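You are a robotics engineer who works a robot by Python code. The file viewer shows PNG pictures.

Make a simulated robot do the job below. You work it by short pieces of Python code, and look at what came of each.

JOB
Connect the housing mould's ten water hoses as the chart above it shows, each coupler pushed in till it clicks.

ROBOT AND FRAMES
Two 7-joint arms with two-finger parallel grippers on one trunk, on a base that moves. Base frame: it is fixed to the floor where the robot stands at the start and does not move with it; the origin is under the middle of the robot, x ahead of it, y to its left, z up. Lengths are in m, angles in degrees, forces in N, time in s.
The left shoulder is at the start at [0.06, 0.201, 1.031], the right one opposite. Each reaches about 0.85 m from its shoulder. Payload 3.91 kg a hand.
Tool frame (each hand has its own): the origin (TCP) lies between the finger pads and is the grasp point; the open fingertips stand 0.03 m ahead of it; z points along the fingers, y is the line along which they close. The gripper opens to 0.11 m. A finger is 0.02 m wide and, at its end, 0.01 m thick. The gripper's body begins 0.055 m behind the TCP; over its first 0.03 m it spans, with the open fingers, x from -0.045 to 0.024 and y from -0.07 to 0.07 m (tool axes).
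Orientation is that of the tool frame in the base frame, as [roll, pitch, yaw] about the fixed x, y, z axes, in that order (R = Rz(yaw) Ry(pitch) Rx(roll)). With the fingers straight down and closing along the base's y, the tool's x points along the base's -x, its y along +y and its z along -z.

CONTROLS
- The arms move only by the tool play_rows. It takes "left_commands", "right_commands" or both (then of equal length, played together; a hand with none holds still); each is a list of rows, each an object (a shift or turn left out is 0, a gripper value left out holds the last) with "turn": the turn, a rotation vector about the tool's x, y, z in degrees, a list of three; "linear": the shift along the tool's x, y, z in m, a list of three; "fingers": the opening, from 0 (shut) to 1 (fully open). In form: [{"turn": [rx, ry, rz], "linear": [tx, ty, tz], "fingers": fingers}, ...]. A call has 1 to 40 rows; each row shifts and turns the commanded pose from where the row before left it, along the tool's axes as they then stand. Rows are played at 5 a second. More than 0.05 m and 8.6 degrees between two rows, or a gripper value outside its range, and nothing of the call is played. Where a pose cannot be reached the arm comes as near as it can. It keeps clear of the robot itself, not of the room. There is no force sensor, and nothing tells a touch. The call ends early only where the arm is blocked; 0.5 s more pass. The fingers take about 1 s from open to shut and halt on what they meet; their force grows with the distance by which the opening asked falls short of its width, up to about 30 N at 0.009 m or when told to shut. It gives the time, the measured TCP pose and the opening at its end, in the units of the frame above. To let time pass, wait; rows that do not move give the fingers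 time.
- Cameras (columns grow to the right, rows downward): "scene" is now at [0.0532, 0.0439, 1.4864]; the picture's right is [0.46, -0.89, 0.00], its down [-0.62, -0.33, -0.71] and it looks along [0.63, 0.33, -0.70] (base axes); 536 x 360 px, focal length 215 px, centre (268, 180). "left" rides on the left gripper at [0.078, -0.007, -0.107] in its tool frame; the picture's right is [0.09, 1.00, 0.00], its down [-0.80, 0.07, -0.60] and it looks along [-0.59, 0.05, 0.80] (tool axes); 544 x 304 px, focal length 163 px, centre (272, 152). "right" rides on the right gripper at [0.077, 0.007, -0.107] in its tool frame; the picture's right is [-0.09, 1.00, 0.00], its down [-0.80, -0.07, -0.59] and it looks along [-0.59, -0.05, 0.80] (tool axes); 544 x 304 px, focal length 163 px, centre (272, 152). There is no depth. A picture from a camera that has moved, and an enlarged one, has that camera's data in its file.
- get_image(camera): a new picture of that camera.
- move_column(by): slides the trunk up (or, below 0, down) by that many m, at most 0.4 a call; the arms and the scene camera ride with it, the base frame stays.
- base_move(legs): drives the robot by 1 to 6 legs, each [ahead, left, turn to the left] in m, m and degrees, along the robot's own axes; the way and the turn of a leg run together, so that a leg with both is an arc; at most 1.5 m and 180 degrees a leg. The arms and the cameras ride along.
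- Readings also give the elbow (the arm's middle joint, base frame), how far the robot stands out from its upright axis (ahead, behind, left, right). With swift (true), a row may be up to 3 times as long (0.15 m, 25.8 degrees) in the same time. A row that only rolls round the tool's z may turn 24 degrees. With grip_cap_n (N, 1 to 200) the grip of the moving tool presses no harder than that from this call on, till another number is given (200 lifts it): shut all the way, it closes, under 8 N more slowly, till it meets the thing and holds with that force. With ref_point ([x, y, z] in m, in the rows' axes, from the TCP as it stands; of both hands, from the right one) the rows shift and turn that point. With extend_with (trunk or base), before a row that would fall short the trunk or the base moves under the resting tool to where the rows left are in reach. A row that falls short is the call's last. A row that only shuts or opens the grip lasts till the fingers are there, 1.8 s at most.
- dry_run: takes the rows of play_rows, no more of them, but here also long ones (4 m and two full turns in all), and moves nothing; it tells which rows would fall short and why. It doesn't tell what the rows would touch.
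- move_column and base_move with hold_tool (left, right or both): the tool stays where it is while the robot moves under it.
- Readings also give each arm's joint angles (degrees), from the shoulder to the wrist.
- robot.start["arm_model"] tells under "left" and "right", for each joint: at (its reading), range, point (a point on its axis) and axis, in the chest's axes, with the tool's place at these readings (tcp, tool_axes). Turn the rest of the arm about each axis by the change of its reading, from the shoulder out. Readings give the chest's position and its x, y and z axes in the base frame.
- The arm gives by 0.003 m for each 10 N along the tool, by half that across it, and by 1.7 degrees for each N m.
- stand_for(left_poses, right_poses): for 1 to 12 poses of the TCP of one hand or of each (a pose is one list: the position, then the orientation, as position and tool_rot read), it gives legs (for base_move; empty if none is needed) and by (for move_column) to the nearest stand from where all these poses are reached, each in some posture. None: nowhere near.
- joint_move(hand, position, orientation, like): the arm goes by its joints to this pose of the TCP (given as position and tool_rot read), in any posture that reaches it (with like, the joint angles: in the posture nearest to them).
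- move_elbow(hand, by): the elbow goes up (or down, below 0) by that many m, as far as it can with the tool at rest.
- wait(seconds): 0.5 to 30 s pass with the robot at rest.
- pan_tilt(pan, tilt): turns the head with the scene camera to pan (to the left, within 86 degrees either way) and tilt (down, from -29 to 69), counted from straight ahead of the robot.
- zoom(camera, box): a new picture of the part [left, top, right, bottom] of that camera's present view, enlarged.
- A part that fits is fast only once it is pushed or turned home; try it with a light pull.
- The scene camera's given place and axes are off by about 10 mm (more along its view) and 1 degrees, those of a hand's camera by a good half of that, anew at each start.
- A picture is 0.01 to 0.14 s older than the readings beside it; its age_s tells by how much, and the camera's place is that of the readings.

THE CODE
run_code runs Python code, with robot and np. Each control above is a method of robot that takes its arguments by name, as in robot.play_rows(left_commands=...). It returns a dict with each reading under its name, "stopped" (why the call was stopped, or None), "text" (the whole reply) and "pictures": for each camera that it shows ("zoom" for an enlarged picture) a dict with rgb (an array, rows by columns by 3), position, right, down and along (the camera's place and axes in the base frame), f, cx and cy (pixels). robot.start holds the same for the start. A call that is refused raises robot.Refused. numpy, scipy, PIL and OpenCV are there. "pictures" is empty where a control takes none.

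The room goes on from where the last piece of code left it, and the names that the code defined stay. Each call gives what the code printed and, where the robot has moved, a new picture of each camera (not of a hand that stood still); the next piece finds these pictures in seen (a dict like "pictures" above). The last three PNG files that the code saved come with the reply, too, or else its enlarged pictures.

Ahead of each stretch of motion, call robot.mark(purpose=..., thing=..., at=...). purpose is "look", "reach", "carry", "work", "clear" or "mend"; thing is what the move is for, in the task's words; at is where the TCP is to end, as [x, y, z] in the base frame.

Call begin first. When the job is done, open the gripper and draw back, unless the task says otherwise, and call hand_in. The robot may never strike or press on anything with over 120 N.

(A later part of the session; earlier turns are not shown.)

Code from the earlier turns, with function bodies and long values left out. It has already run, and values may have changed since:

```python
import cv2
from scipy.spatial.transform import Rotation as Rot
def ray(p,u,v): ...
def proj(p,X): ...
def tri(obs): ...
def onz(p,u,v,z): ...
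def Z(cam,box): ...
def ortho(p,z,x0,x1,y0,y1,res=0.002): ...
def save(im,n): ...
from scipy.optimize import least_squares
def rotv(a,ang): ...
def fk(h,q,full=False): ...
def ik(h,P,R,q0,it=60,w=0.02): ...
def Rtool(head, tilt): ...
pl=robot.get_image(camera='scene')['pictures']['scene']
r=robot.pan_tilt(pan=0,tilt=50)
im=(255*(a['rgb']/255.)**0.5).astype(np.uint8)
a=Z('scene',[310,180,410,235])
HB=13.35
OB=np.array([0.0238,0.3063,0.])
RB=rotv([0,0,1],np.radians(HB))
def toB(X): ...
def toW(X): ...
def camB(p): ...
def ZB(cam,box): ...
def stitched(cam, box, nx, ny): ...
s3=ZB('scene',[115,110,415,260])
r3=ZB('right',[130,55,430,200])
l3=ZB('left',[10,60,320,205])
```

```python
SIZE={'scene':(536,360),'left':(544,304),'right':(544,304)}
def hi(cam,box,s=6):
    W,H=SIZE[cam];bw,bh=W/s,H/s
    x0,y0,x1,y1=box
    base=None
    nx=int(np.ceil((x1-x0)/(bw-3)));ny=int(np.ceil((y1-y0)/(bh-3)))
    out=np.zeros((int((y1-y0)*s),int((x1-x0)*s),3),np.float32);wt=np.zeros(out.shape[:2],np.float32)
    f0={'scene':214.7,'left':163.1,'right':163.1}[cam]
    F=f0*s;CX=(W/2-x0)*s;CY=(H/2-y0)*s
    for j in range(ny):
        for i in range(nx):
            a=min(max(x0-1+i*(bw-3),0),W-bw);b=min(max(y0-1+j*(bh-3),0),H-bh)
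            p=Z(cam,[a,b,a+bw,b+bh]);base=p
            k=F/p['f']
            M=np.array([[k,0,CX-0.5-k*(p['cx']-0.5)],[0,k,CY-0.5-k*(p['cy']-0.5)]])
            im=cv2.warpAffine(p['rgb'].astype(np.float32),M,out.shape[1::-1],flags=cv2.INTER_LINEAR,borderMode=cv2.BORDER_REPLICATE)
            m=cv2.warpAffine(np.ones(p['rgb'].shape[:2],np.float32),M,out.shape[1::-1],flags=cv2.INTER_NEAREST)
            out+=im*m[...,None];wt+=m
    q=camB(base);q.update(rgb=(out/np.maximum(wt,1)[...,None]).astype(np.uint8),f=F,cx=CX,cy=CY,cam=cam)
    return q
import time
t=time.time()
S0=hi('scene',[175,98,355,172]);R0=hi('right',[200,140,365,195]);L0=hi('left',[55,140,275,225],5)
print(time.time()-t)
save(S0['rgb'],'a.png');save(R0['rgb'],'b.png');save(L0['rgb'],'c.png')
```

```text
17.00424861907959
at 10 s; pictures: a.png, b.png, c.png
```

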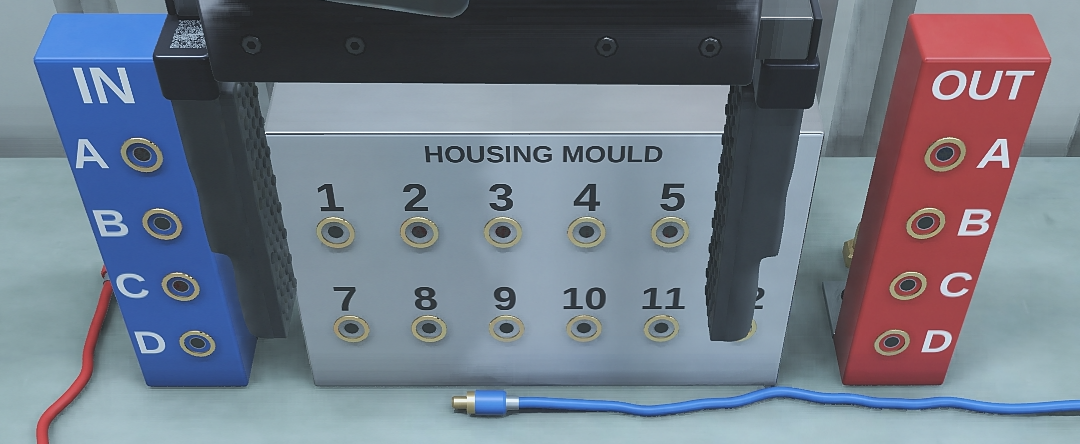

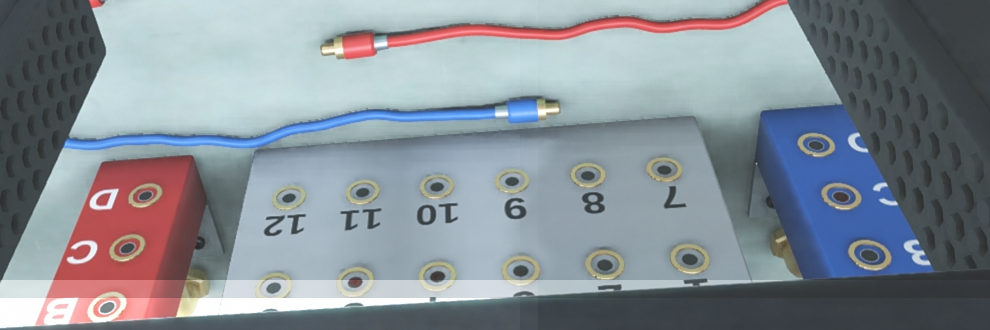

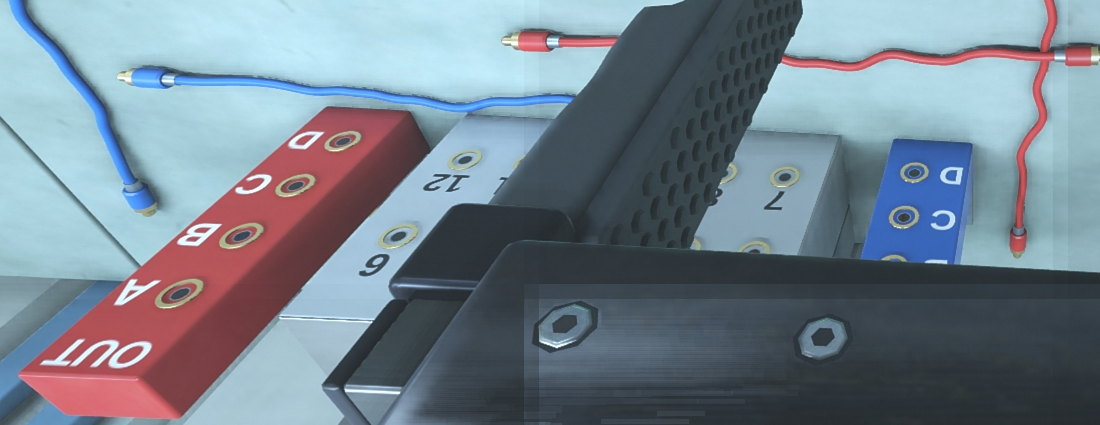

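```python
def blob(p,u,v,rad=12):
    g=p['rgb'].astype(float).max(2)
    for _ in range(2):
        x0,y0=int(round(u))-rad,int(round(v))-rad
        x0=max(x0,0);y0=max(y0,0)
        w=g[y0:y0+2*rad+1,x0:x0+2*rad+1]
        c=g[int(v)-1:int(v)+2,int(u)-1:int(u)+2].mean()
        th=c+0.45*(np.percentile(w,70)-c)
        n,lab=cv2.connectedComponents((w<th).astype(np.uint8),connectivity=4)
        l=lab[int(v)-y0,int(u)-x0]
        if l==0:return None
        yy,xx=np.nonzero(lab==l)
        u,v=xx.mean()+x0+0.5,yy.mean()+y0+0.5
    return u,v,len(xx)
OBS=[]
def addobs(p,d,rad=12,auto=True,sig=1.0):
    for k,(u,v) in d.items():
        b=blob(p,u,v,rad) if auto else (u,v,0)
        if b is None or np.hypot(b[0]-u,b[1]-v)>rad*0.4: print('skip',k,b);continue
        OBS.append((dict((a,p[a]) for a in p if a!='rgb'),k,b[0],b[1],sig))
        print(k,np.round(b,1),end='; ')
    print()
addobs(S0,{'IA':(142,154),'IB':(162,223),'IC':(180,286),'ID':(197,342),'1':(334,232),'2':(419,232),'3':(502,231),'4':(586,231),'5':(669,231),'7':(351,328),'8':(428,328),'9':(506,327),'10':(583,327),'11':(660,327),'OA':(945,154),'OB':(925,222),'OC':(908,285),'OD':(891,341)})
addobs(R0,{'OD':(145,196),'OC':(127,248),'OB':(106,307),'12':(288,197),'11':(362,192),'10':(437,186),'9':(511,181),'8':(587,175),'7':(664,169),'6':(273,287),'5':(355,281),'4':(437,276),'3':(521,270),'2':(604,264),'1':(689,259),'ID':(815,145),'IC':(841,196),'IB':(870,256)})
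addobs(L0,{'OD':(343,141),'OC':(295,185),'OB':(241,235),'OA':(180,293),'12':(464,160),'6':(398,236),'7':(785,176),'ID':(914,173),'IC':(904,217)})
FL=hi('left',[170,110,380,205],5);FR=hi('right',[170,110,380,205],5)
save(FL['rgb'],'a.png');save(FR['rgb'],'b.png')
```

```text
IA [142.  154.4 168. ]; IB [162.4 223.6 139. ]; IC [180.7 286.2 122. ]; ID [197.7 343.1 109. ]; 1 [335.6 232.  147. ]; 2 [419.4 231.9 146. ]; 3 [502.9 231.9 144. ]; 4 [586.5 231.8 142. ]; 5 [670.1 231.8 144. ]; 7 [351.5 328.3 117. ]; 8 [429.1 328.1 114. ]; 9 [506.7 328.1 113. ]; 10 [584. 328. 112.]; 11 [661.3 327.9 115. ]; OA [944.9 154.  164. ]; OB [925.4 222.9 142. ]; OC [907.7 285.1 122. ]; OD [891.9 342.  106. ]; 
OD [145.5 195.9  81. ]; OC [127.6 248.3  96. ]; OB [107.2 307.6 115. ]; 12 [289.  198.3  90. ]; 11 [362.6 192.7  92. ]; 10 [437.  187.2  94. ]; 9 [512.2 181.6  94. ]; 8 [588.  175.8  99. ]; 7 [664.3 170.2  99. ]; 6 [273.6 288.1 121. ]; 5 [355.2 282.1 137. ]; 4 [437.6 276.6 129. ]; 3 [520.8 271.1 130. ]; 2 [604.9 265.4 133. ]; 1 [689.8 259.6 136. ]; ID [816.  145.5  93. ]; IC [841.2 197.  113. ]; IB [869.6 255.6 139. ]; 
OD [343.2 141.8  77. ]; OC [295.8 186.   85. ]; OB [241.8 236.3 109. ]; OA [180. 294. 131.]; 12 [465.2 160.1  75. ]; 6 [398.4 236.5  98. ]; 7 [784.9 177.3  72. ]; ID [914.4 173.1  63. ]; IC [904.1 217.7  72. ];
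at 10 s; pictures: a.png, b.png
```

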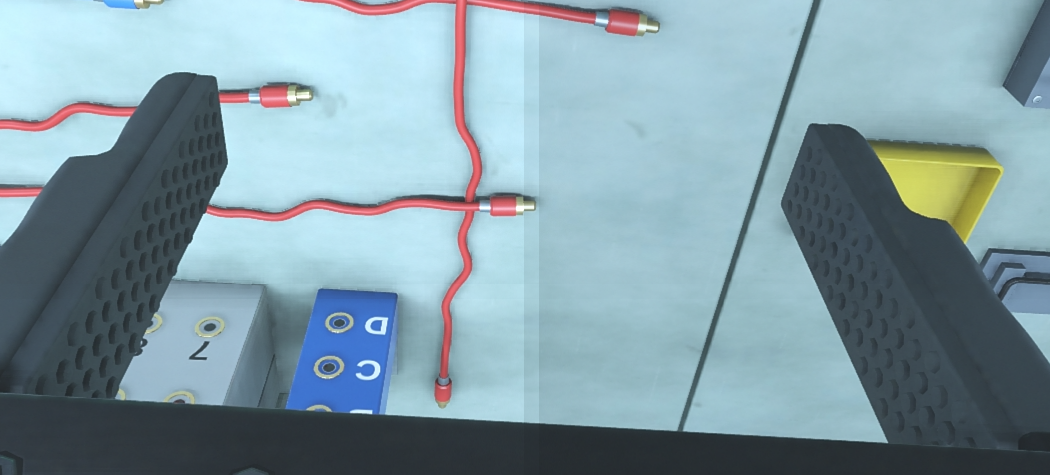

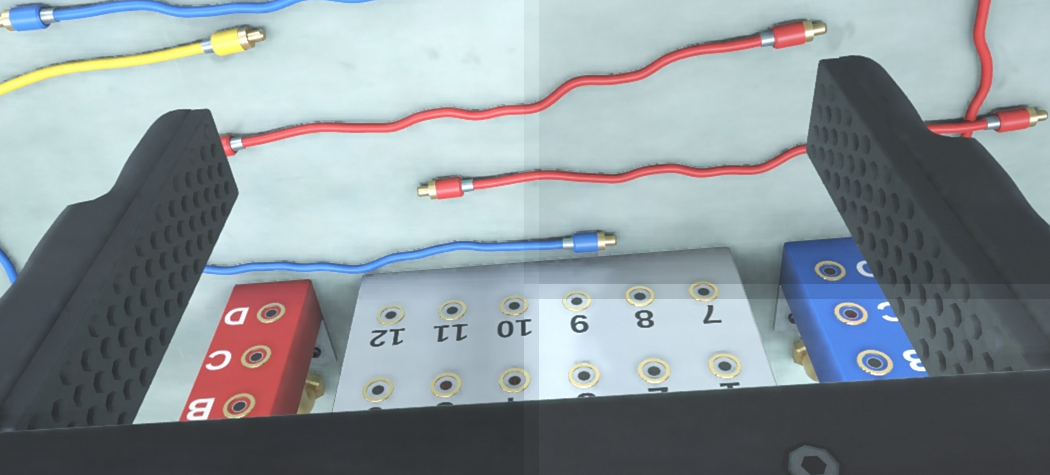

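```python
ST=r
def pose(h,r=None):
    r=r or ST
    return toB(r[h+'_position']), RB.T@Rot.from_euler('xyz',r[h+'_tool_rot'],degrees=True).as_matrix()
def camRT(p): return np.array([p['right'],p['down'],p['along']]).T, np.array(p['position'])
MOUNT={}
for h,p in [('left',FL),('right',FR)]:
    P,R=pose(h);Rc,tc=camRT(p);MOUNT[h]=(R.T@Rc,R.T@(tc-P));print(h,MOUNT[h])
    p0=robot.start['pictures'][h];P,R=pose(h,robot.start);Rc,tc=camRT(camB(p0));print(R.T@Rc,R.T@(tc-P))
def toolcam(p):
    Rm,tm=MOUNT[p['cam']];q=dict(p);q.update(position=tm,right=Rm[:,0],down=Rm[:,1],along=Rm[:,2]);return q
TOBS=[]
for p,pts in [(FL,[(216,76),(228,163),(809,124),(781,205)]),(FR,[(209,109),(239,193),(819,59),(807,147)])]:
    for (u,v),X in zip(pts,[(0.01,-0.055,0.03),(-0.01,-0.055,0.03),(0.01,0.055,0.03),(-0.01,0.055,0.03)]):
        q=toolcam(p);q.pop('rgb');TOBS.append((q,np.array(X),u,v));print(proj(q,X),u,v)
```

```text
left (array([[ 0.0902, -0.8016, -0.5912],
       [ 0.9959,  0.071 ,  0.0556],
       [-0.0026, -0.5937,  0.8047]]), array([ 0.0768, -0.0075, -0.1054]))
[[ 0.0877 -0.8004 -0.593 ]
 [ 0.9961  0.0715  0.0511]
 [ 0.0016 -0.5951  0.8037]] [ 0.0776 -0.0083 -0.107 ]
right (array([[-0.0888, -0.8003, -0.5931],
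       [ 0.996 , -0.0697, -0.055 ],
       [ 0.0028, -0.5955,  0.8032]]), array([ 0.0757,  0.0058, -0.1063]))
[[-0.0907 -0.8012 -0.5914]
 [ 0.9958 -0.0728 -0.0543]
 [ 0.0005 -0.5939  0.8046]] [ 0.0782  0.0082 -0.1076]
[209.8742  40.9244] 216 76
[223.0598 136.5693] 228 163
[810.1582  89.6797] 809 124
[779.4964 178.2296] 781 205
[218.3211  79.1314] 209 109
[248.3089 168.3578] 239 193
[819.1415  30.7794] 819 59
[805.067  127.0715] 807 147
at 10 s; pictures: none, as the robot has not moved
```

```python
CAL={c:np.zeros(6) for c in SIZE}
def corr(p,cal=None):
    c=(cal or CAL)[p['cam']]
    Rc,tc=camRT(p);R2=Rc@Rot.from_rotvec(c[3:]).as_matrix()
    q=dict(p);q.update(position=tc+Rc@c[:3],right=R2[:,0],down=R2[:,1],along=R2[:,2]);return q
def portsfrom(g):
    # g: u0,v0,yaw,pitch,z_low,z_up, vI,uI,zI0,dz, vO,uO,zO0
    u0,v0,yaw,dv,zl,zu,vI,uI,zI,dz,vO,uO,zO=g
    P={};ev=np.array([-np.sin(yaw),np.cos(yaw),0]);eu=np.array([np.cos(yaw),np.sin(yaw),0]);c=np.array([u0,v0,0])
    for i in range(6):
        P[str(i+1)]=c+ev*dv*(2.5-i)+[0,0,zu];P[str(i+7)]=c+ev*dv*(2.5-i)+[0,0,zl]
    for i,k in enumerate('DCBA'):
        P['I'+k]=c+ev*vI+eu*uI+[0,0,zI+i*dz];P['O'+k]=c+ev*vO+eu*uO+[0,0,zO+i*dz]
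    return P
G=np.array([0.695,0,0,0.055,0.88,0.955,0.24,0,0.865,0.052,-0.24,0,0.865]);FT=np.zeros(3)
def BA(verbose=True,fing=1.0):
    global G,CAL,PORT,FT
    keys=[]
    def key(p): return (p['cam'],)+tuple(np.round(p['position'],4))
    for o in OBS:
        if key(o[0]) not in keys:keys.append(key(o[0]))
    def un(x):
        return x[:13],{c:x[13+6*i:19+6*i] for i,c in enumerate(SIZE)},x[31:34],x[34:].reshape(-1,6)
    def res(x):
        g,cal,ft,nz=un(x);P=portsfrom(g);out=[]
        cams={}
        for p,k,u,v,s in OBS:
            kk=(key(p),p['f'],p['cx'],p['cy'])
            if kk not in cams: cams[kk]=corr(p,{p['cam']:cal[p['cam']]+nz[keys.index(key(p))]})
            out+=list((proj(cams[kk],P[k])-[u,v])/s)
        for p,X,u,v in TOBS:
            X2=X+[ft[0]+np.sign(X[0])*ft[2],0,ft[1]]
            out+=list(fing*(proj(corr(p,cal),X2)-[u,v])/4)
        out+=list(ft/[0.001,0.004,0.002])
        for c in SIZE:
            k=1 if c=='scene' else 0.6
            out+=list(cal[c]/(k*np.array([.007,.007,.012,.012,.012,.012])))
        out+=list((nz/np.array([.0007]*3+[.002]*3)).ravel())
        return np.array(out)
    x0=np.r_[G,np.concatenate([CAL[c] for c in SIZE]),FT,np.zeros(6*len(keys))]
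    s=least_squares(res,x0,x_scale=0.001,loss='soft_l1',f_scale=2)
    G,CAL,FT,nz=un(s.x);PORT=portsfrom(G)
    if verbose:
        sd=np.sqrt(np.diag(np.linalg.inv(s.jac.T@s.jac)))
        n=2*len(OBS);print('rms',np.sqrt(np.mean(s.fun[:n]**2)),'fing',s.fun[n:n+2*len(TOBS)].round(1));print('G',G);print('sd',sd[:13]);print('FT',FT)
        for c in SIZE:print(c,CAL[c][:3]*1000,np.degrees(CAL[c][3:]))
    return keys,nz
BA();
```

```text
rms 0.09795147774860814 fing [-0.1  0.2 -0.1  0.1  0.2 -0.2 -0.  -0.4  0.1 -0.2 -0.1 -0.3  0.1 -0.  -0.2  0.5]
G [ 0.7118  0.0035  0.0089  0.054   0.8606  0.9456  0.245   0.0002  0.8464  0.053  -0.2447 -0.0002  0.8469]
sd [0.0051 0.0025 0.0047 0.0005 0.0062 0.0055 0.0021 0.0018 0.0061 0.0006 0.0028 0.0015 0.0071]
FT [-0.0003 -0.0026 -0.0006]
scene [ 5.264   0.5515 -6.7353] [-0.5354  0.0646 -0.2767]
left [-1.2044 -4.3144 -3.0971] [-0.1931  0.2086  0.0482]
right [ 0.8692 -2.6875  0.8854] [ 0.2229 -0.0087  0.1159]
at 10 s; pictures: none, as the robot has not moved
```

```python
def onu(p,u,v,U):
    o,d=ray(p,u,v);return o+d*(U-o[0])/d[0]
c=corr(S0)
for uv in [(316,386),(777,385),(146,387),(248,387),(843,385),(942,385),(265,133),(823,132),(35,58),(921,58),(1051,58)]:
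    print(uv,onu(c,*uv,G[0]))
c=corr(R0)
for uv in [(256,150),(694,116),(103,161),(192,155),(762,112)]: print(uv,onu(c,*uv,G[0]))
def look(cam,X,s=6):
    # one enlarged picture round the bench point X
    p=camB(robot.get_image(camera=cam)['pictures'][cam]);p['cam']=cam
    u,v=proj(corr(p),X);W,H=SIZE[cam];bw,bh=W/s,H/s
    a=min(max(u-bw/2,0),W-bw);b=min(max(v-bh/2,0),H-bh)
    q=ZB(cam,[a,b,a+bw,b+bh]);q['cam']=cam;return q
def local(p,X,half=0.045,res=0.0002,head=0):
    n=int(2*half/res);t=(np.arange(n)-n/2+0.5)*res
    e1=np.array([np.cos(np.radians(head)),np.sin(np.radians(head)),0]);e2=np.array([-e1[1],e1[0],0])
    P=np.array(X)+(-t[:,None,None])*e1+(-t[None,:,None])*e2
    uv=proj(corr(p),P.reshape(-1,3)).astype(np.float32).reshape(n,n,2)
    im=cv2.remap(np.ascontiguousarray(p['rgb']),uv[...,0]-0.5,uv[...,1]-0.5,cv2.INTER_CUBIC)
    for k in range(-int(half*100),int(half*100)+1):
        c=int(n/2+k*0.01/res);L=14 if k==0 else 6
        for a,b in [((c,0),(c,L)),((0,c),(L,c)),((c,n-1),(c,n-1-L)),((n-1,c),(n-1-L,c))]:cv2.line(im,a,b,(0,0,0),1)
    cv2.drawMarker(im,(n//2,n//2),(255,255,255),0,9,1)
    return im
ims=[]
for X in [(0.36,0.23,0.811),(0.40,0.0,0.811),(0.515,0.205,0.811)]:
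    row=[local(look(c,X),X,res=0.00025) for c in ['scene','right','left']]
    ims.append(np.hstack(row))
save(np.vstack(ims),'a.png')
```

```text
(316, 386) [0.7118 0.1716 0.802 ]
(777, 385) [ 0.7118 -0.1655  0.8052]
(146, 387) [0.7118 0.2963 0.8001]
(248, 387) [0.7118 0.2215 0.8006]
(843, 385) [ 0.7118 -0.2137  0.8055]
(942, 385) [ 0.7118 -0.286   0.806 ]
(265, 133) [0.7118 0.1716 1.0199]
(823, 132) [ 0.7118 -0.1636  1.0226]
(35, 58) [0.7118 0.2943 1.0696]
(921, 58) [ 0.7118 -0.2113  1.0725]
(1051, 58) [ 0.7118 -0.2854  1.0729]
(256, 150) [ 0.7118 -0.1636  0.8058]
(694, 116) [0.7118 0.1718 0.802 ]
(103, 161) [ 0.7118 -0.2842  0.8061]
(192, 155) [ 0.7118 -0.2137  0.8064]
(762, 112) [0.7118 0.2222 0.8029]
at 10 s; pictures: a.png
```

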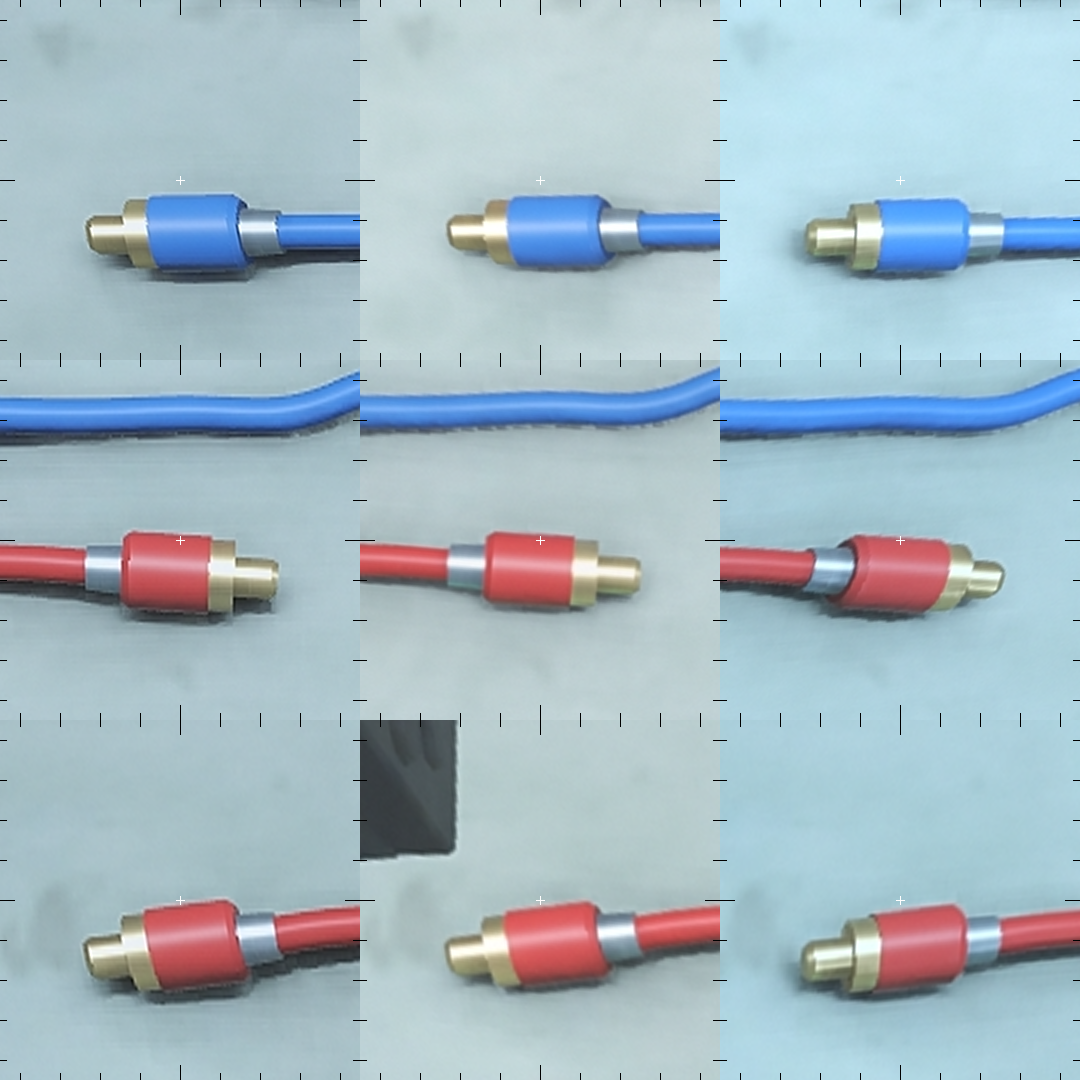

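```python
from scipy.optimize import minimize
from scipy.ndimage import gaussian_filter
ZT=0.8025;RS=0.0085
PARTS=[(-0.020,-0.011,0.0054,0),(-0.011,0.011,0.0085,1),(0.011,0.017,0.008,2),(0.017,0.0275,0.0045,2)]
def axisv(hd,pt=0): 
    hd,pt=np.radians([hd,pt]);return np.array([np.cos(hd)*np.cos(pt),np.sin(hd)*np.cos(pt),np.sin(pt)])
def hulls(c,X,a):
    e1=np.cross(a,[0.013,0.02,1]);e1/=np.linalg.norm(e1);e2=np.cross(a,e1)
    t=np.linspace(0,2*np.pi,32,endpoint=False);C=np.outer(np.cos(t),e1)+np.outer(np.sin(t),e2)
    s=(c['position']-X)@a;out=[]
    for a0,a1,r,l in PARTS:
        uv=proj(c,np.vstack([X+a*a0+r*C,X+a*a1+r*C]))
        out.append((max(a0-s,s-a1,0),l,cv2.convexHull(uv.astype(np.float32))[:,0]))
    out.sort(key=lambda o:-o[0]);return out
def masks(rgb,col):
    f=rgb.astype(np.float32)+1;R_,G_,B_=f[...,0],f[...,1],f[...,2];mx=f.max(2)
    sg=lambda x,a,b:np.clip((x-a)/(b-a),0,1)
    warm=sg(((R_+G_)/2-B_)/(mx+20),-0.03,0.09)
    if col=='red': s=sg((R_-np.maximum(G_,B_))/(mx+10),0.12,0.34);b=warm*(1-s)
    elif col=='blue': s=sg((B_-(R_+G_)/2)/(mx+25),0.2,0.36);b=warm
    else: s=sg((np.minimum(R_,G_)-B_)/(mx+10),0.05,0.3);b=np.maximum(s,warm);s=b
    return s,b
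def fitc(pics,X,hd,col,free='uvh',pt=0,show=None,it=2):
    X=np.array(X,float);x=np.r_[X*1000,hd,pt];idx=[i for i,k in enumerate('uvzhp') if k in free]
    for rep in range(it):
        D=[]
        for p in pics:
            c=corr(p);a=axisv(x[3],x[4]);Xc=x[:3]/1000
            allp=np.vstack([h[2] for h in hulls(c,Xc,a)]);sz=c['f']/np.linalg.norm(Xc-c['position']);m=sz*(0.012 if rep==0 else 0.004)
            x0,y0=np.maximum(allp.min(0)-m,0).astype(int);x1,y1=(allp.max(0)+m).astype(int)
            im=p['rgb'][y0:y1,x0:x1];k=min(1,2200/sz)
            if k<1:im=cv2.resize(im,None,fx=k,fy=k,interpolation=cv2.INTER_AREA)
            s,b=masks(im,col);ok=np.clip((im.max(2)-55)/25,0,1) if p.get('hide') else 1
            sg=(0.0015 if rep==0 else 0.0004)*sz*k
            D.append((c,x0,y0,k,s,b,ok,sg))
        def cost(y):
            z=x.copy();z[idx]=y;a=axisv(z[3],z[4]);tot=0
            for c,x0,y0,k,s,b,ok,sg in D:
                lab=np.zeros((s.shape[0]*2,s.shape[1]*2,3),np.uint8)
                for _,l,h in hulls(c,z[:3]/1000,a):
                    colr=(0,0,0) if l==0 else ((255,255,0) if col=='yellow' else [None,(255,0,0),(0,255,0)][l])
                    cv2.fillConvexPoly(lab,np.round((((h-[x0,y0])*k*2)-0.5)*64).astype(np.int32),colr,cv2.LINE_AA,6)
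                lab=cv2.resize(lab,s.shape[::-1],interpolation=cv2.INTER_AREA).astype(np.float32)/255
                d1=cv2.GaussianBlur(((lab[...,0]-s)*ok).astype(np.float32),(0,0),sg);d2=cv2.GaussianBlur(((lab[...,1]-b)*ok).astype(np.float32),(0,0),sg)
                tot+=(d1**2).sum()+0.7*(d2**2).sum()
            return tot
        st=np.array([2,2,2,6,6.])[idx]*(1.5 if rep==0 else 0.4)
        y0_=x[idx];s_=minimize(cost,y0_,method='Nelder-Mead',options=dict(initial_simplex=np.vstack([y0_,y0_+np.diag(st)]),xatol=0.03,fatol=0.5,maxfev=400))
        x[idx]=s_.x
    return x[:3]/1000,x[3],x[4]
def overlay(p,X,a,size=300,half=0.04,extra=()):
    c=corr(p);u,v=proj(c,X);m=half*c['f']/((X-c['position'])@c['along']);k=size/(2*m)
    M=np.array([[k,0,size/2-0.5-k*(u-0.5)],[0,k,size/2-0.5-k*(v-0.5)]])
    im=cv2.warpAffine(p['rgb'],M,(size,size),flags=cv2.INTER_CUBIC)
    for _,l,h in hulls(c,X,a):
        cv2.polylines(im,[np.round(((h-[u,v])*k+size/2-0.5)*16).astype(np.int32)],True,(0,255,0),1,cv2.LINE_AA,4)
    for E in extra:
        w=(proj(c,E)-[u,v])*k+size/2-0.5;cv2.drawMarker(im,tuple(int(round(t)) for t in w),(255,0,255),0,11,1)
    return im
CP={'r3L':('red',0.502,0.205,97),'r3R':('red',0.556,-0.247,-85),'r2L':('red',0.592,0.385,95),'r2R':('red',0.613,-0.068,-88),
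'r4L':('red',0.421,0.456,88),'r4R':('red',0.39,0.003,-93),'r1N':('red',0.378,0.336,182),'b3L':('blue',0.347,0.227,90),'b3R':('blue',0.354,-0.222,-88),
'b2L':('blue',0.43,0.103,88),'b2R':('blue',0.437,-0.346,-90),'b1L':('blue',0.685,0.045,90),'b1R':('blue',0.682,-0.404,-90),'b4N':('blue',0.397,-0.41,170),'b4F':('blue',0.84,-0.5,-12),
'yL':('yellow',0.47,-0.207,98),'yR':('yellow',0.506,-0.487,-82)}
SCN={};ims=[];C={}
for k,(col,u,v,hd) in CP.items():
    X=np.array([u+0.002,v,ZT+RS]);p=look('scene',X);SCN[k]=p
    X,hd,_=fitc([p],X,hd,col);C[k]=(col,X,hd);print(k,X,round(hd,1));ims.append(overlay(p,X,axisv(hd),180))
ims+= [ims[0]*0]*(18-len(ims))
save(np.vstack([np.hstack(ims[i:i+6]) for i in range(0,18,6)]),'a.png')
```

```text
r3L [0.5038 0.2003 0.811 ] 98.0
r3R [ 0.5604 -0.2505  0.811 ] -82.9
r2L [0.5945 0.3852 0.811 ] 95.9
r2R [ 0.6182 -0.0695  0.811 ] -88.5
r4L [0.4201 0.4565 0.811 ] 86.0
r4R [0.3922 0.0031 0.811 ] -94.8
r1N [0.3754 0.3388 0.811 ] 183.2
b3L [0.3468 0.2244 0.811 ] 91.0
b3R [ 0.354  -0.2295  0.811 ] -88.9
b2L [0.4312 0.0973 0.811 ] 91.5
b2R [ 0.4383 -0.3568  0.811 ] -88.8
b1L [0.6877 0.0423 0.811 ] 91.0
b1R [ 0.6872 -0.4122  0.811 ] -89.7
b4N [ 0.394  -0.4268  0.811 ] 168.6
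b4F [ 0.8411 -0.5134  0.811 ] -11.2
yL [ 0.4704 -0.2168  0.811 ] 95.8
yR [ 0.5087 -0.4993  0.811 ] -82.7
at 10 s; pictures: a.png
```

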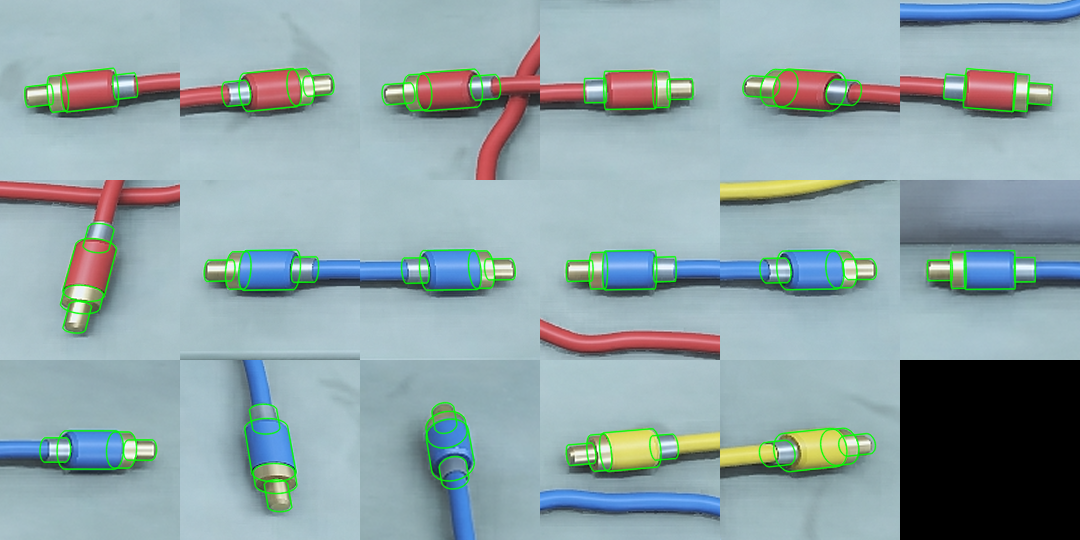

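```python
TILT=32.
GP=Rtool(0,TILT).T@np.array([0.012,0,-0.0215]);print(GP)
R0_=np.array([[-1,0,0],[0,1,0],[0,0,-1.]])
def s2p(s):
    R=rotv([0,0,1],np.radians(s[3]))@rotv([1,0,0],np.radians(s[5]))@rotv([0,1,0],-np.radians(s[4]))@R0_
    return np.array(s[:3])-R@GP,R
def p2s(P,R,op,hd0=0):
    hd,ro,ti=Rot.from_matrix(R@R0_.T).as_euler('ZXY',degrees=True)
    hd+=360*np.round((hd0-hd)/360)
    return np.r_[P+R@GP,hd,-ti,ro,op]
CUR={h:p2s(*pose(h),0.11) for h in ['left','right']};print(CUR)
def S(X,hd,op,tilt=TILT,roll=0,d=(0,0,0)): return np.r_[np.array(X)+d,hd,tilt,roll,op]
def dense(W,cut=0.5,n=24):
    W=[np.array(w,float) for w in W];out=[W[0]]
    for i in range(1,len(W)-1):
        a=W[i]+(W[i-1]-W[i])*cut;b=W[i]+(W[i+1]-W[i])*cut
        if i==1: out+=[W[0]+(a-W[0])*t for t in np.linspace(0,1,n)[1:]]
        else: l=out[-1];out+=[l+(a-l)*t for t in np.linspace(0,1,n)[1:]]
        out+=[(1-t)**2*a+2*t*(1-t)*W[i]+t*t*b for t in np.linspace(0,1,n)[1:]]
    l=out[-1];out+=[l+(W[-1]-l)*t for t in np.linspace(0,1,n)[1:]]
    return np.array(out)
def seglen(D,vl,va):
    PR=[s2p(s) for s in D]
    return np.array([max(np.linalg.norm(b[0]-a[0])/vl,np.degrees(np.linalg.norm(Rot.from_matrix(a[1].T@b[1]).as_rotvec()))/va) for a,b in zip(PR[:-1],PR[1:])])
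def plan(left=None,right=None,vl=0.044,va=7.8,cut=0.5,nmin=1,ramp=1.5,sync=True):
    W={h:[CUR[h]]+list(w) for h,w in [('left',left),('right',right)] if w is not None}
    D={h:dense(w,cut) for h,w in W.items()};L={h:seglen(d,vl,va)+1e-7 for h,d in D.items()}
    if sync and len(D)==2 and len(D['left'])==len(D['right']):
        m=np.maximum(L['left'],L['right']);L={h:m for h in L}
    tot=max(l.sum() for l in L.values());n=max(nmin,int(np.ceil(tot+ramp)) if tot>0.5 else 1)
    t=np.linspace(0,n,400);rp=min(ramp,n/2);v=np.minimum(1,np.minimum(t,n-t)/rp);sv=np.r_[0,np.cumsum(v[1:]+v[:-1])];sv/=sv[-1]
    fr=np.interp(np.arange(1,n+1),t,sv);T={}
    for h in D:
        c=np.r_[0,np.cumsum(L[h])];c/=c[-1]
        T[h]=np.array([np.interp(fr,c,D[h][:,j]) for j in range(7)]).T
    return T
def torows(h,tr,start=None):
    P,R=s2p(CUR[h] if start is None else start);rows=[]
    for s in tr:
        P2,R2=s2p(s)
        rows.append(dict(linear=[float(x) for x in R.T@(P2-P)],turn=[float(x) for x in np.degrees(Rot.from_matrix(R.T@R2).as_rotvec())],fingers=float(np.clip(s[6]/0.11,0,1))))
        P,R=P2,R2
    return rows
def boxpts(x,y,z,st=0.01):
    g=[np.linspace(a,b,max(2,int(np.ceil((b-a)/st))+1)) for a,b in (x,y,z)]
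    P=np.stack(np.meshgrid(*g,indexing='ij'),-1).reshape(-1,3)
    return P[np.any((P==[x[0],y[0],z[0]])|(P==[x[1],y[1],z[1]]),1)]
th=np.linspace(0,6.28,16)
BODY=np.vstack([boxpts((-.045,.024),(-.07,.07),(-.085,-.055)),boxpts((-.05,.035),(-.055,.055),(-.12,-.085)),boxpts((.055,.105),(-.03,.03),(-.14,-.09))]+[np.c_[.046*np.cos(th),.046*np.sin(th),0*th+z] for z in np.arange(-.25,-.11,.015)])
BOXES={'table':([0.31,-2,0.75],[0.98,2,ZT]),'mould':([0.712,-0.19,0.8],[0.86,0.195,1.07]),'IN':([0.71,0.218,0.8],[0.77,0.296,1.073]),'OUT':([0.713,-0.287,0.8],[0.77,-0.21,1.073]),'chart':([0.85,-0.25,1.0],[0.98,0.25,1.6]),'wall':([0.97,-2,0.8],[1.2,2,2])}
from scipy.spatial import cKDTree
def clear(T):
    n=len(next(iter(T.values())));res={}
    def upd(k,d,i):
        if k not in res or d<res[k][0]:res[k]=(round(float(d),3),i)
    for i in range(n):
        pts={}
        for h in CUR:
            s=T[h][i] if h in T else CUR[h];P,R=s2p(s);pts[h]=BODY@R.T+P
            if h in T:
                for k,(a,b) in BOXES.items():
                    upd(h[0]+'-'+k,np.linalg.norm(np.maximum(np.maximum(a-pts[h],pts[h]-b),0),axis=1).min(),i)
        upd('hands',cKDTree(pts['left']).query(pts['right'])[0].min(),i)
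    return {k:v for k,v in res.items() if v[0]<0.05}
def dry(T):
    print('rows',len(next(iter(T.values()))),'clear',clear(T))
    r=robot.dry_run(**{h+'_commands':torows(h,t[:40]) for h,t in T.items()});print(r['text'][:1500]);return r
def report(r,gain=0.3,hands=None):
    global ST;ST=r
    for h in (hands or CUR):
        m=p2s(*pose(h,r),r[h+'_opening'],CUR[h][3]);e=m-CUR[h]
        print(h,'at',CUR[h][:3],CUR[h][3:6].round(1),'err mm',(e[:3]*1000).round(1),'deg',e[3:6].round(1),'open',r[h+'_opening'],'q',r[h+'_joint angles'])
    print('t',r['clock'],'chest',toB(r['chest position']),'stopped',r['stopped'])
def run(T,**kw):
    n=len(next(iter(T.values())))
    for a in range(0,n,40):
        r=robot.play_rows(**{h+'_commands':torows(h,t[a:a+40]) for h,t in T.items()},**kw)
        for h in T:CUR[h]=T[h][a:a+40][-1].copy()
        if r['stopped']:print(r['text']);break
    report(r,hands=list(T));return r
def mark(purpose,thing,s): robot.mark(purpose=purpose,thing=thing,at=[round(float(x),4) for x in toW(s2p(s)[0])])
def pre(k,op=0.045,up=0.035,back=0.012,dh=0,roll=0):
    _,X,hd=C[k];return S(X-axisv(hd)*back,hd+dh,op,roll=roll,d=(0,0,up))
pl_,pr_=pre('r3L'),pre('r3R')
T=plan(left=[S([0.47,0.27,1.0],85,0.05),pl_],right=[S([0.50,-0.26,1.02],-70,0.05),pr_])
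r=dry(T);print(r.keys())
```

```text
[0.0012 0.     0.0246]
{'left': array([ 0.2626,  0.3616,  1.242 , -0.15  , -0.    , -0.2   ,  0.11  ]), 'right': array([ 0.308 ,  0.0103,  1.2513, -0.0503, -0.2   ,  0.1   ,  0.11  ])}
rows 17 clear {}
every row is in reach
dict_keys(['stopped', 'text', 'every row is in reach', 'pictures'])
at 10 s; pictures: scene
```

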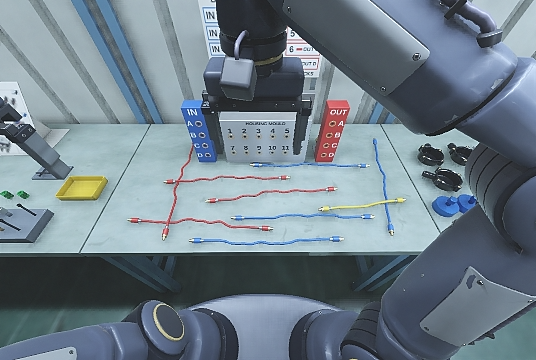

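```python
def at(k,out,op=0,dz=0,dv=0):
    yaw=G[2];return S(PORT[k]-axisv(np.degrees(yaw))*(0.017+out),np.degrees(yaw),op,d=(0,dv,dz))
def grasp(k,op=0.04,dh=0,roll=0): _,X,hd=C[k];return S(X,hd+dh,op,roll=roll)
def chain(left=None,right=None,step=3):
    T=plan(left=left,right=right,cut=0.05)
    n=len(next(iter(T.values())));step=max(1,int(np.ceil(n/39)));ix=list(range(step-1,n-1,step))+[n-1]
    print('n',n,'step',step,clear(T))
    r=robot.dry_run(**{h+'_commands':torows(h,t[ix]) for h,t in T.items()});print(r['text'][:1500])
    cz=toB(ST['chest position'])
    for h,t in T.items():
        q=np.array(ST[h+'_joint angles']);out=[]
        for i,s in enumerate(t):
            P,R=s2p(s);q,e=ik(h,P-cz,R,q,30)
            if i%6==5 or i==n-1:print(h,i,s[:4].round(2),q.round(0),'elb',(fk(h,q,True)[2][3]+cz).round(2),round(e*1000,1))
chain(left=[S([0.47,0.27,1.0],85,0.05),pl_,grasp('r3L'),S([0.55,0.1,0.88],50,0),S([0.6,-0.02,0.88],0,0),S([0.6,-0.02,0.88],0,0),at('12',0.03),at('12',-0.005)],
      right=[S([0.50,-0.26,1.02],-70,0.05),pr_,grasp('r3R'),S([0.6,-0.26,0.88],-40,0),at('OD',0.03),at('OD',-0.005),S([0.55,-0.4,1.0],0,0),S([0.5,-0.4,1.0],0,0)])
```

```text
n 39 step 1 {'l-mould': (0.014, 38), 'l-OUT': (0.017, 38), 'r-mould': (0.015, 30), 'r-OUT': (0.015, 30)}
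every row is in reach
left 5 [ 0.35  0.32  1.13 37.73] [ 47. -15.  42. 100. -17.  77.  33.] elb [0.   0.25 1.36] 0.1
left 11 [ 0.46  0.27  1.01 81.05] [ 25.  32.  55.  99. -69.  96. 126.] elb [0.22 0.37 1.27] 0.1
left 17 [ 0.51  0.19  0.82 94.5 ] [ 11.  65.  40.  86. -81.  93. 154.] elb [0.36 0.31 1.15] 0.0
left 23 [ 0.55  0.1   0.88 48.21] [  3.  61.  46.  90. -91.  86. 121.] elb [0.35 0.28 1.18] 0.0
left 29 [ 0.6  -0.02  0.88  1.92] [  2.  66.  50.  86. -99.  67.  82.] elb [0.37 0.26 1.16] 0.0
left 35 [ 0.65 -0.11  0.86  0.42] [-12.  80.  49.  58. -97.  67.  70.] elb [0.39 0.16 1.11] 0.0
left 38 [ 0.7  -0.13  0.86  0.51] [-19.  88.  50.  35. -95.  66.  57.] elb [0.38 0.11 1.08] 0.1
right 5 [  0.39  -0.11   1.15 -31.17] [-28.  10.  12.  90. -31.  89.  72.] elb [ 0.11 -0.29  1.35] 0.0
right 11 [  0.49  -0.25   1.03 -66.76] [-20.  23.  -3.  95. -51.  73. 103.] elb [ 0.18 -0.27  1.34] 0.0
right 17 [  0.56  -0.25   0.82 -79.71] [-12.  56.  -9.  83. -56.  58. 124.] elb [ 0.33 -0.21  1.23] 0.0
right 23 [  0.6   -0.26   0.88 -38.55] [ -6.  42.  -3.  92. -68.  40.  90.] elb [ 0.28 -0.26  1.28] 0.1
right 29 [ 0.66 -0.24  0.85 -1.04] [ 12.  48.  13.  84. -63.  27.  42.] elb [ 0.31 -0.33  1.22] 0.2
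right 35 [ 0.58 -0.37  0.97  0.09] [ 41.  25.  34.  92. -41.  36.   7.] elb [ 0.17 -0.39  1.29] 0.1
right 38 [ 0.5 -0.4  1.   0. ] [ 59.  12.  43. 102. -24.  35. -10.] elb [ 0.1  -0.37  1.32] 0.1
at 10 s; pictures: scene
```

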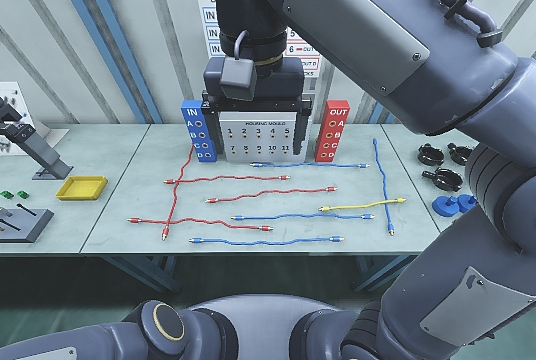

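```python
pl_,pr_=pre('r3L',up=0.045),pre('r3R',up=0.045)
T=plan(left=[S([0.47,0.27,1.0],85,0.05),pl_],right=[S([0.50,-0.26,1.02],-70,0.05),pr_])
mark('reach','red hose for 12 - OUT D',pl_)
r=run(T)
```

```text
left at [0.5055 0.1884 0.856 ] [98. 32.  0.] err mm [-1.6 -0.1 -1.3] deg [ 0.1  0.3 -0.1] open 0.0457 q [9.0, 60.5, 40.5, 85.7, -75.6, 96.1, 154.8]
right at [ 0.5589 -0.2386  0.856 ] [-82.9  32.    0. ] err mm [ 0.3 -2.   1.4] deg [-0.2  0.3  0. ] open 0.0455 q [-15.1, 51.7, -8.3, 82.9, -52.4, 64.0, 124.1]
t 14.6 chest [0.0033 0.0017 1.0311] stopped None
at 15 s; pictures: scene, right, left
```

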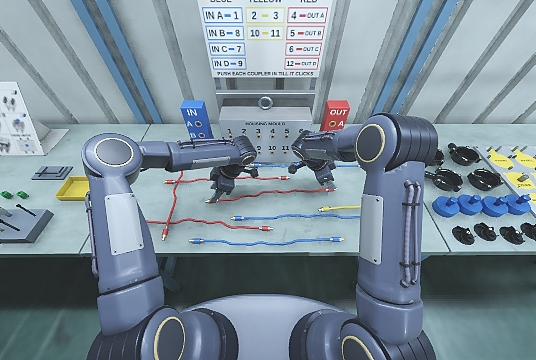

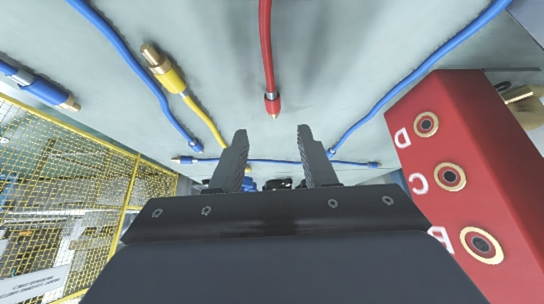

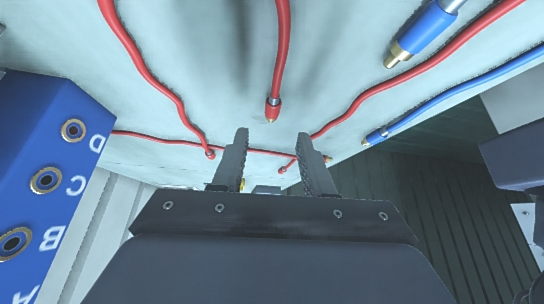

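```python
def basecam(cam):
    p=camB(robot.get_image(camera=cam)['pictures'][cam]);p['cam']=cam;return p
def lookp(p,X,s=6):
    cam=p['cam'];u,v=proj(corr(p),X);W,H=SIZE[cam];bw,bh=W/s,H/s
    a=min(max(u-bw/2,0),W-bw);b=min(max(v-bh/2,0),H-bh)
    q=ZB(cam,[a,b,a+bw,b+bh]);q['cam']=cam;return q
def seeports(cam,keys,add=True,p=None):
    p=p or basecam(cam);ims=[];got={}
    for k in keys:
        c=corr(p);X=PORT[k];z=(X-c['position'])@c['along'];sz=c['f']/z
        s=float(np.clip(5000/sz,2,6));q=lookp(p,X,s);u,v=proj(corr(q),X);rad=int(0.009*sz*s)+3
        g=cv2.GaussianBlur(q['rgb'].max(2).astype(np.float32),(0,0),rad/6)
        yy,xx=np.mgrid[:g.shape[0],:g.shape[1]];d=np.hypot(xx-u,yy-v);g=g+np.where(d<rad*1.1,d/rad*10,1e4)
        v1,u1=np.unravel_index(g.argmin(),g.shape)
        b=blob(q,u1,v1,rad)
        if b is None: print(k,'none');continue
        M=np.array([[1,0,rad*2-b[0]+.5],[0,1,rad*2-b[1]+.5]]);im=cv2.resize(cv2.warpAffine(q['rgb'],M,(4*rad,4*rad)),(150,150));cv2.drawMarker(im,(75,75),(0,255,0),0,8,1);cv2.putText(im,k,(2,14),0,0.5,(0,255,0),1);ims.append(im)
        print(k,'dmm',((np.array(b[:2])-[u,v])/sz/s*1000).round(1),'area',round(b[2]/(sz*s)**2*1e6),end='; ')
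        q0={a:q[a] for a in q if a!='rgb'};got[k]=(q0,k,b[0],b[1],0.17*s+0.0001*sz*s)
        if add:OBS.append(got[k])
    print()
    return got,ims
def strip(ims,n=7):
    ims=list(ims)+[ims[0]*0]*(-len(ims)%n);return np.vstack([np.hstack(ims[i:i+n]) for i in range(0,len(ims),n)])
pL,pR,pS=basecam('left'),basecam('right'),basecam('scene')
g1,i1=seeports('left',['ID','IC','IB'],p=pL);g2,i2=seeports('right',['OD','OC','OB'],p=pR)
save(strip(i1+i2),'a.png')
BA();
ims=[]
NEAR={}
for p,ks in [(pL,['r3L','b2L','r2L']),(pR,['r3R','yL','b2R','b3R'])]:
    for k in ks:
        col,X,hd=C[k];q=lookp(p,X,3 if k in('b2L','yL') else 5);NEAR[k]=q
        X2,h2,_=fitc([q,SCN[k]],X,hd,col,'uvzh');print(k,X,round(hd,1),X2,round(h2,1));ims.append(overlay(q,X2,axisv(h2),250))
save(strip(ims,4),'b.png')
```

```text
ID dmm [0.1 0.1] area 80; IC dmm [0.4 0.4] area 87; IB dmm [0.5 0.6] area 100; 
OD dmm [ 3.1 -0.1] area 77; OC dmm [3.3 0.4] area 87; OB dmm [3.4 1. ] area 102; 
rms 0.12812358544537156 fing [ 0.   0.1 -0.  -0.   0.3 -0.1  0.1 -0.4  0.1 -0.3 -0.1 -0.5  0.3  0.1 -0.1  0.7]
G [ 0.7123  0.0044  0.0113  0.054   0.8604  0.9453  0.2447 -0.0002  0.8465  0.053  -0.2447 -0.      0.8465]
sd [0.0013 0.0009 0.0032 0.0002 0.0022 0.0021 0.0005 0.0013 0.002  0.0002 0.0007 0.0011 0.0021]
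FT [-0.0005 -0.0017 -0.0006]
scene [ 5.5761  0.3667 -5.9323] [-0.5287  0.0001 -0.3748]
left [-1.4785 -4.9818 -2.2076] [-0.284   0.2674 -0.0168]
right [ 0.6693 -3.2733  1.8013] [0.1697 0.0567 0.0223]
r3L [0.5038 0.2003 0.811 ] 98.0 [0.5044 0.2008 0.8089] 97.1
b2L [0.4312 0.0973 0.811 ] 91.5 [0.4321 0.0969 0.8089] 90.5
r2L [0.5945 0.3852 0.811 ] 95.9 [0.5933 0.3854 0.8103] 91.3
r3R [ 0.5604 -0.2505  0.811 ] -82.9 [ 0.5633 -0.2509  0.8089] -83.0
yL [ 0.4704 -0.2168  0.811 ] 95.8 [ 0.4731 -0.2172  0.8085] 96.7
b2R [ 0.4383 -0.3568  0.811 ] -88.8 [ 0.4412 -0.358   0.8088] -90.1
b3R [ 0.354  -0.2295  0.811 ] -88.9 [ 0.3562 -0.2309  0.8087] -89.4
at 15 s; pictures: a.png, b.png
```

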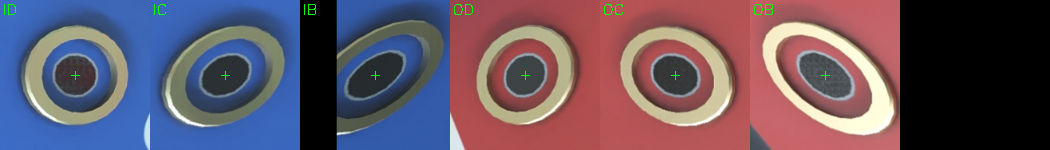

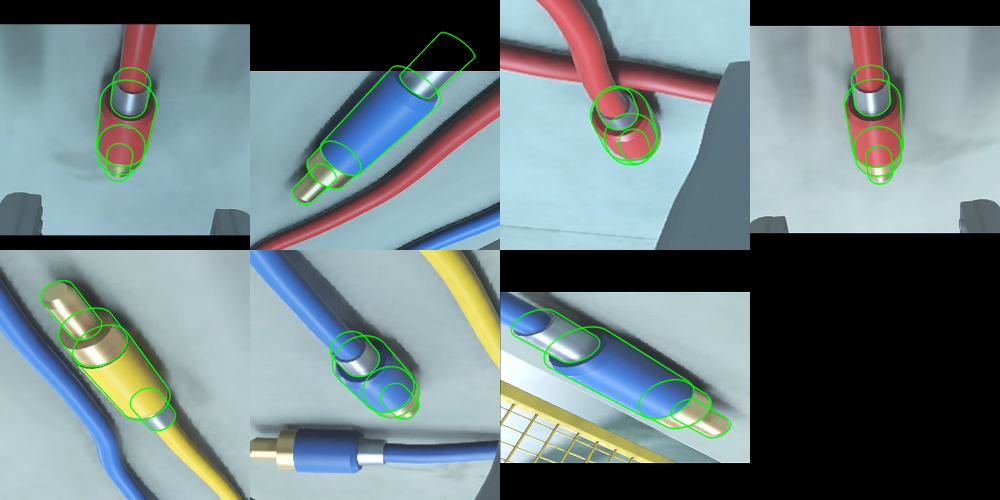

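```python
MS={h:[] for h in CUR}
def msample(h,p,r):
    P,R=pose(h,r);Rc,tc=camRT(p);MS[h].append((R.T@Rc,R.T@(tc-P)))
for h,p0,p1 in [('left',FL,pL),('right',FR,pR)]:
    MS[h].append(MOUNT[h]);msample(h,camB(robot.start['pictures'][h]),robot.start);msample(h,p1,ST)
    print(h,[m[1] for m in MS[h]],[np.degrees(Rot.from_matrix(MS[h][0][0].T@m[0]).as_rotvec()) for m in MS[h]])
def setmount():
    F=np.diag([1,-1,1.]);Fc=np.diag([-1,1,1.])
    Rs=[m[0] for m in MS['left']]+[F@m[0]@Fc for m in MS['right']];ts=[m[1] for m in MS['left']]+[F@m[1] for m in MS['right']]
    Rm=Rot.from_matrix(np.array(Rs)).mean().as_matrix();tm=np.mean(ts+[np.array([0.0775,-0.0072,-0.107])]*6,0)
    MOUNT['left']=(Rm,tm);MOUNT['right']=(F@Rm@Fc,F@tm)
    for i,(q,X,u,v) in enumerate(TOBS):TOBS[i]=(toolcam(q),X,u,v)
setmount();print(MOUNT);BA();
def campose(p,hd0):
    Rm,tm=MOUNT[p['cam']];Rc,tc=camRT(p);R=Rc@Rm.T;return p2s(tc-R@tm,R,0,hd0)
for h,p in [('left',pL),('right',pR)]:
    print(h,'cam-cur',(campose(p,CUR[h][3])-CUR[h])[:6]*[1e3,1e3,1e3,1,1,1])
ZT=0.8003
for k in ['r3L','r3R']:
    col,X,hd=C[k];X2,h2,_=fitc([NEAR[k],SCN[k]],X,hd,col,'uvzh');print(k,X2,h2)
    X3,h3,_=fitc([NEAR[k]],[X[0],X[1],ZT+RS],h2,col,'uv');print(k,X3,h3)
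    C[k]=(col,X2,h2)
```

```text
left [array([ 0.0768, -0.0075, -0.1054]), array([ 0.0776, -0.0083, -0.107 ]), array([ 0.0787, -0.0079, -0.1059])] [array([-0., -0., -0.]), array([-0.1036, -0.2706, -0.03  ]), array([ 0.0319, -0.175 , -0.0058])]
right [array([ 0.0757,  0.0058, -0.1063]), array([ 0.0782,  0.0082, -0.1076]), array([ 0.078 ,  0.0065, -0.1079])] [array([0., 0., 0.]), array([0.1215, 0.0357, 0.1683]), array([0.1026, 0.1461, 0.1829])]
{'left': (array([[ 0.0893, -0.8011, -0.5919],
       [ 0.996 ,  0.0715,  0.0535],
       [-0.0005, -0.5943,  0.8042]]), array([ 0.0775, -0.0073, -0.1068])), 'right': (array([[-0.0893, -0.8011, -0.5919],
       [ 0.996 , -0.0715, -0.0535],
       [ 0.0005, -0.5943,  0.8042]]), array([ 0.0775,  0.0073, -0.1068]))}
rms 0.14964112806928487 fing [ 0.1  0.1  0.1 -0.   0.2 -0.1  0.  -0.4  0.2 -0.2 -0.1 -0.3  0.   0.2 -0.3  0.7]
G [ 0.7114  0.0034  0.0114  0.0539  0.8613  0.9461  0.2447  0.0005  0.8467  0.0529 -0.2439 -0.0008  0.8481]
sd [0.0013 0.0009 0.0032 0.0002 0.0022 0.0021 0.0005 0.0013 0.002  0.0002 0.0007 0.0011 0.0021]
FT [ 0.0002 -0.003  -0.0006]
scene [ 6.8917 -0.2074 -5.8208] [-0.561  -0.0183 -0.3934]
left [-1.0355 -5.1321 -2.3997] [-0.2958  0.1582  0.0013]
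right [-1.0552 -1.2952  1.6367] [ 0.2719  0.0869 -0.019 ]
left cam-cur [-0.7829 -0.5615 -2.9169 -0.0062  0.2287 -0.086 ]
right cam-cur [-0.4058 -1.0055  1.9579 -0.1584  0.2993  0.1006]
r3L [0.5045 0.1997 0.8093] 97.37785178694423
r3L [0.5042 0.2    0.8088] 97.37785178694423
r3R [ 0.5616 -0.2509  0.811 ] -82.94217955823605
r3R [ 0.5619 -0.2542  0.8088] -82.94217955823605
at 15 s; pictures: none, as the robot has not moved
```

```python
def adopt(h,p,g=1.0,ga=0.4):
    m=campose(p,CUR[h][3]);e=m-CUR[h];CUR[h][:3]+=g*e[:3];CUR[h][3:6]+=ga*e[3:6];print(h,'adopt',(e[:3]*1000).round(1),e[3:6].round(2))
adopt('left',pL);adopt('right',pR)
def gr(k,op=0.036,dh=0,roll=0,dz=0.0005): _,X,hd=C[k];return S(X,hd+dh,op,roll=roll,d=(0,0,dz))
def close(hs,op=0.0):
    T={h:np.array([np.r_[CUR[h][:6],op]]) for h in hs};return run(T)
gl,g_=gr('r3L'),gr('r3R')
mark('reach','red hose for 12 - OUT D',gl)
run(plan(left=[gl],right=[g_],nmin=4))
r=close(['left','right'])
HL=look('left',CUR['left'][:3],4);HR=look('right',CUR['right'][:3],4)
save(np.hstack([overlay(HL,CUR['left'][:3],axisv(CUR['left'][3]),500,0.03),overlay(HR,CUR['right'][:3],axisv(CUR['right'][3]),500,0.03)]),'a.png')
```

```text
left adopt [-0.8 -0.6 -2.9] [-0.01  0.23 -0.09]
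right adopt [-0.4 -1.   2. ] [-0.16  0.3   0.1 ]
left at [0.5045 0.1997 0.8098] [97.4 32.   0. ] err mm [0.1 1.3 2.6] deg [ 0.2  0.3 -0.2] open 0.0355 q [11.2, 63.7, 38.4, 86.9, -79.0, 92.1, 156.1]
right at [ 0.5616 -0.2509  0.8115] [-82.9  32.    0. ] err mm [ 1.3 -0.5 -1.7] deg [-0.2 -0.2 -0.3] open 0.0364 q [-12.8, 56.4, -9.7, 82.3, -53.5, 59.1, 125.5]
t 16.7 chest [0.0025 0.0013 1.0294] stopped None
left at [0.5045 0.1997 0.8098] [97.4 32.   0. ] err mm [-0.   1.6  2.7] deg [ 0.2  0.3 -0.1] open 0.0152 q [11.2, 63.7, 38.4, 86.9, -79.0, 92.1, 156.0]
right at [ 0.5616 -0.2509  0.8115] [-82.9  32.    0. ] err mm [ 0.8 -1.5 -1.1] deg [-0.1 -0.1  0.2] open 0.0152 q [-12.9, 56.2, -9.9, 82.7, -53.9, 58.6, 126.1]
t 17.7 chest [0.0026 0.0012 1.0294] stopped None
at 18 s; pictures: scene, right, left, a.png
```

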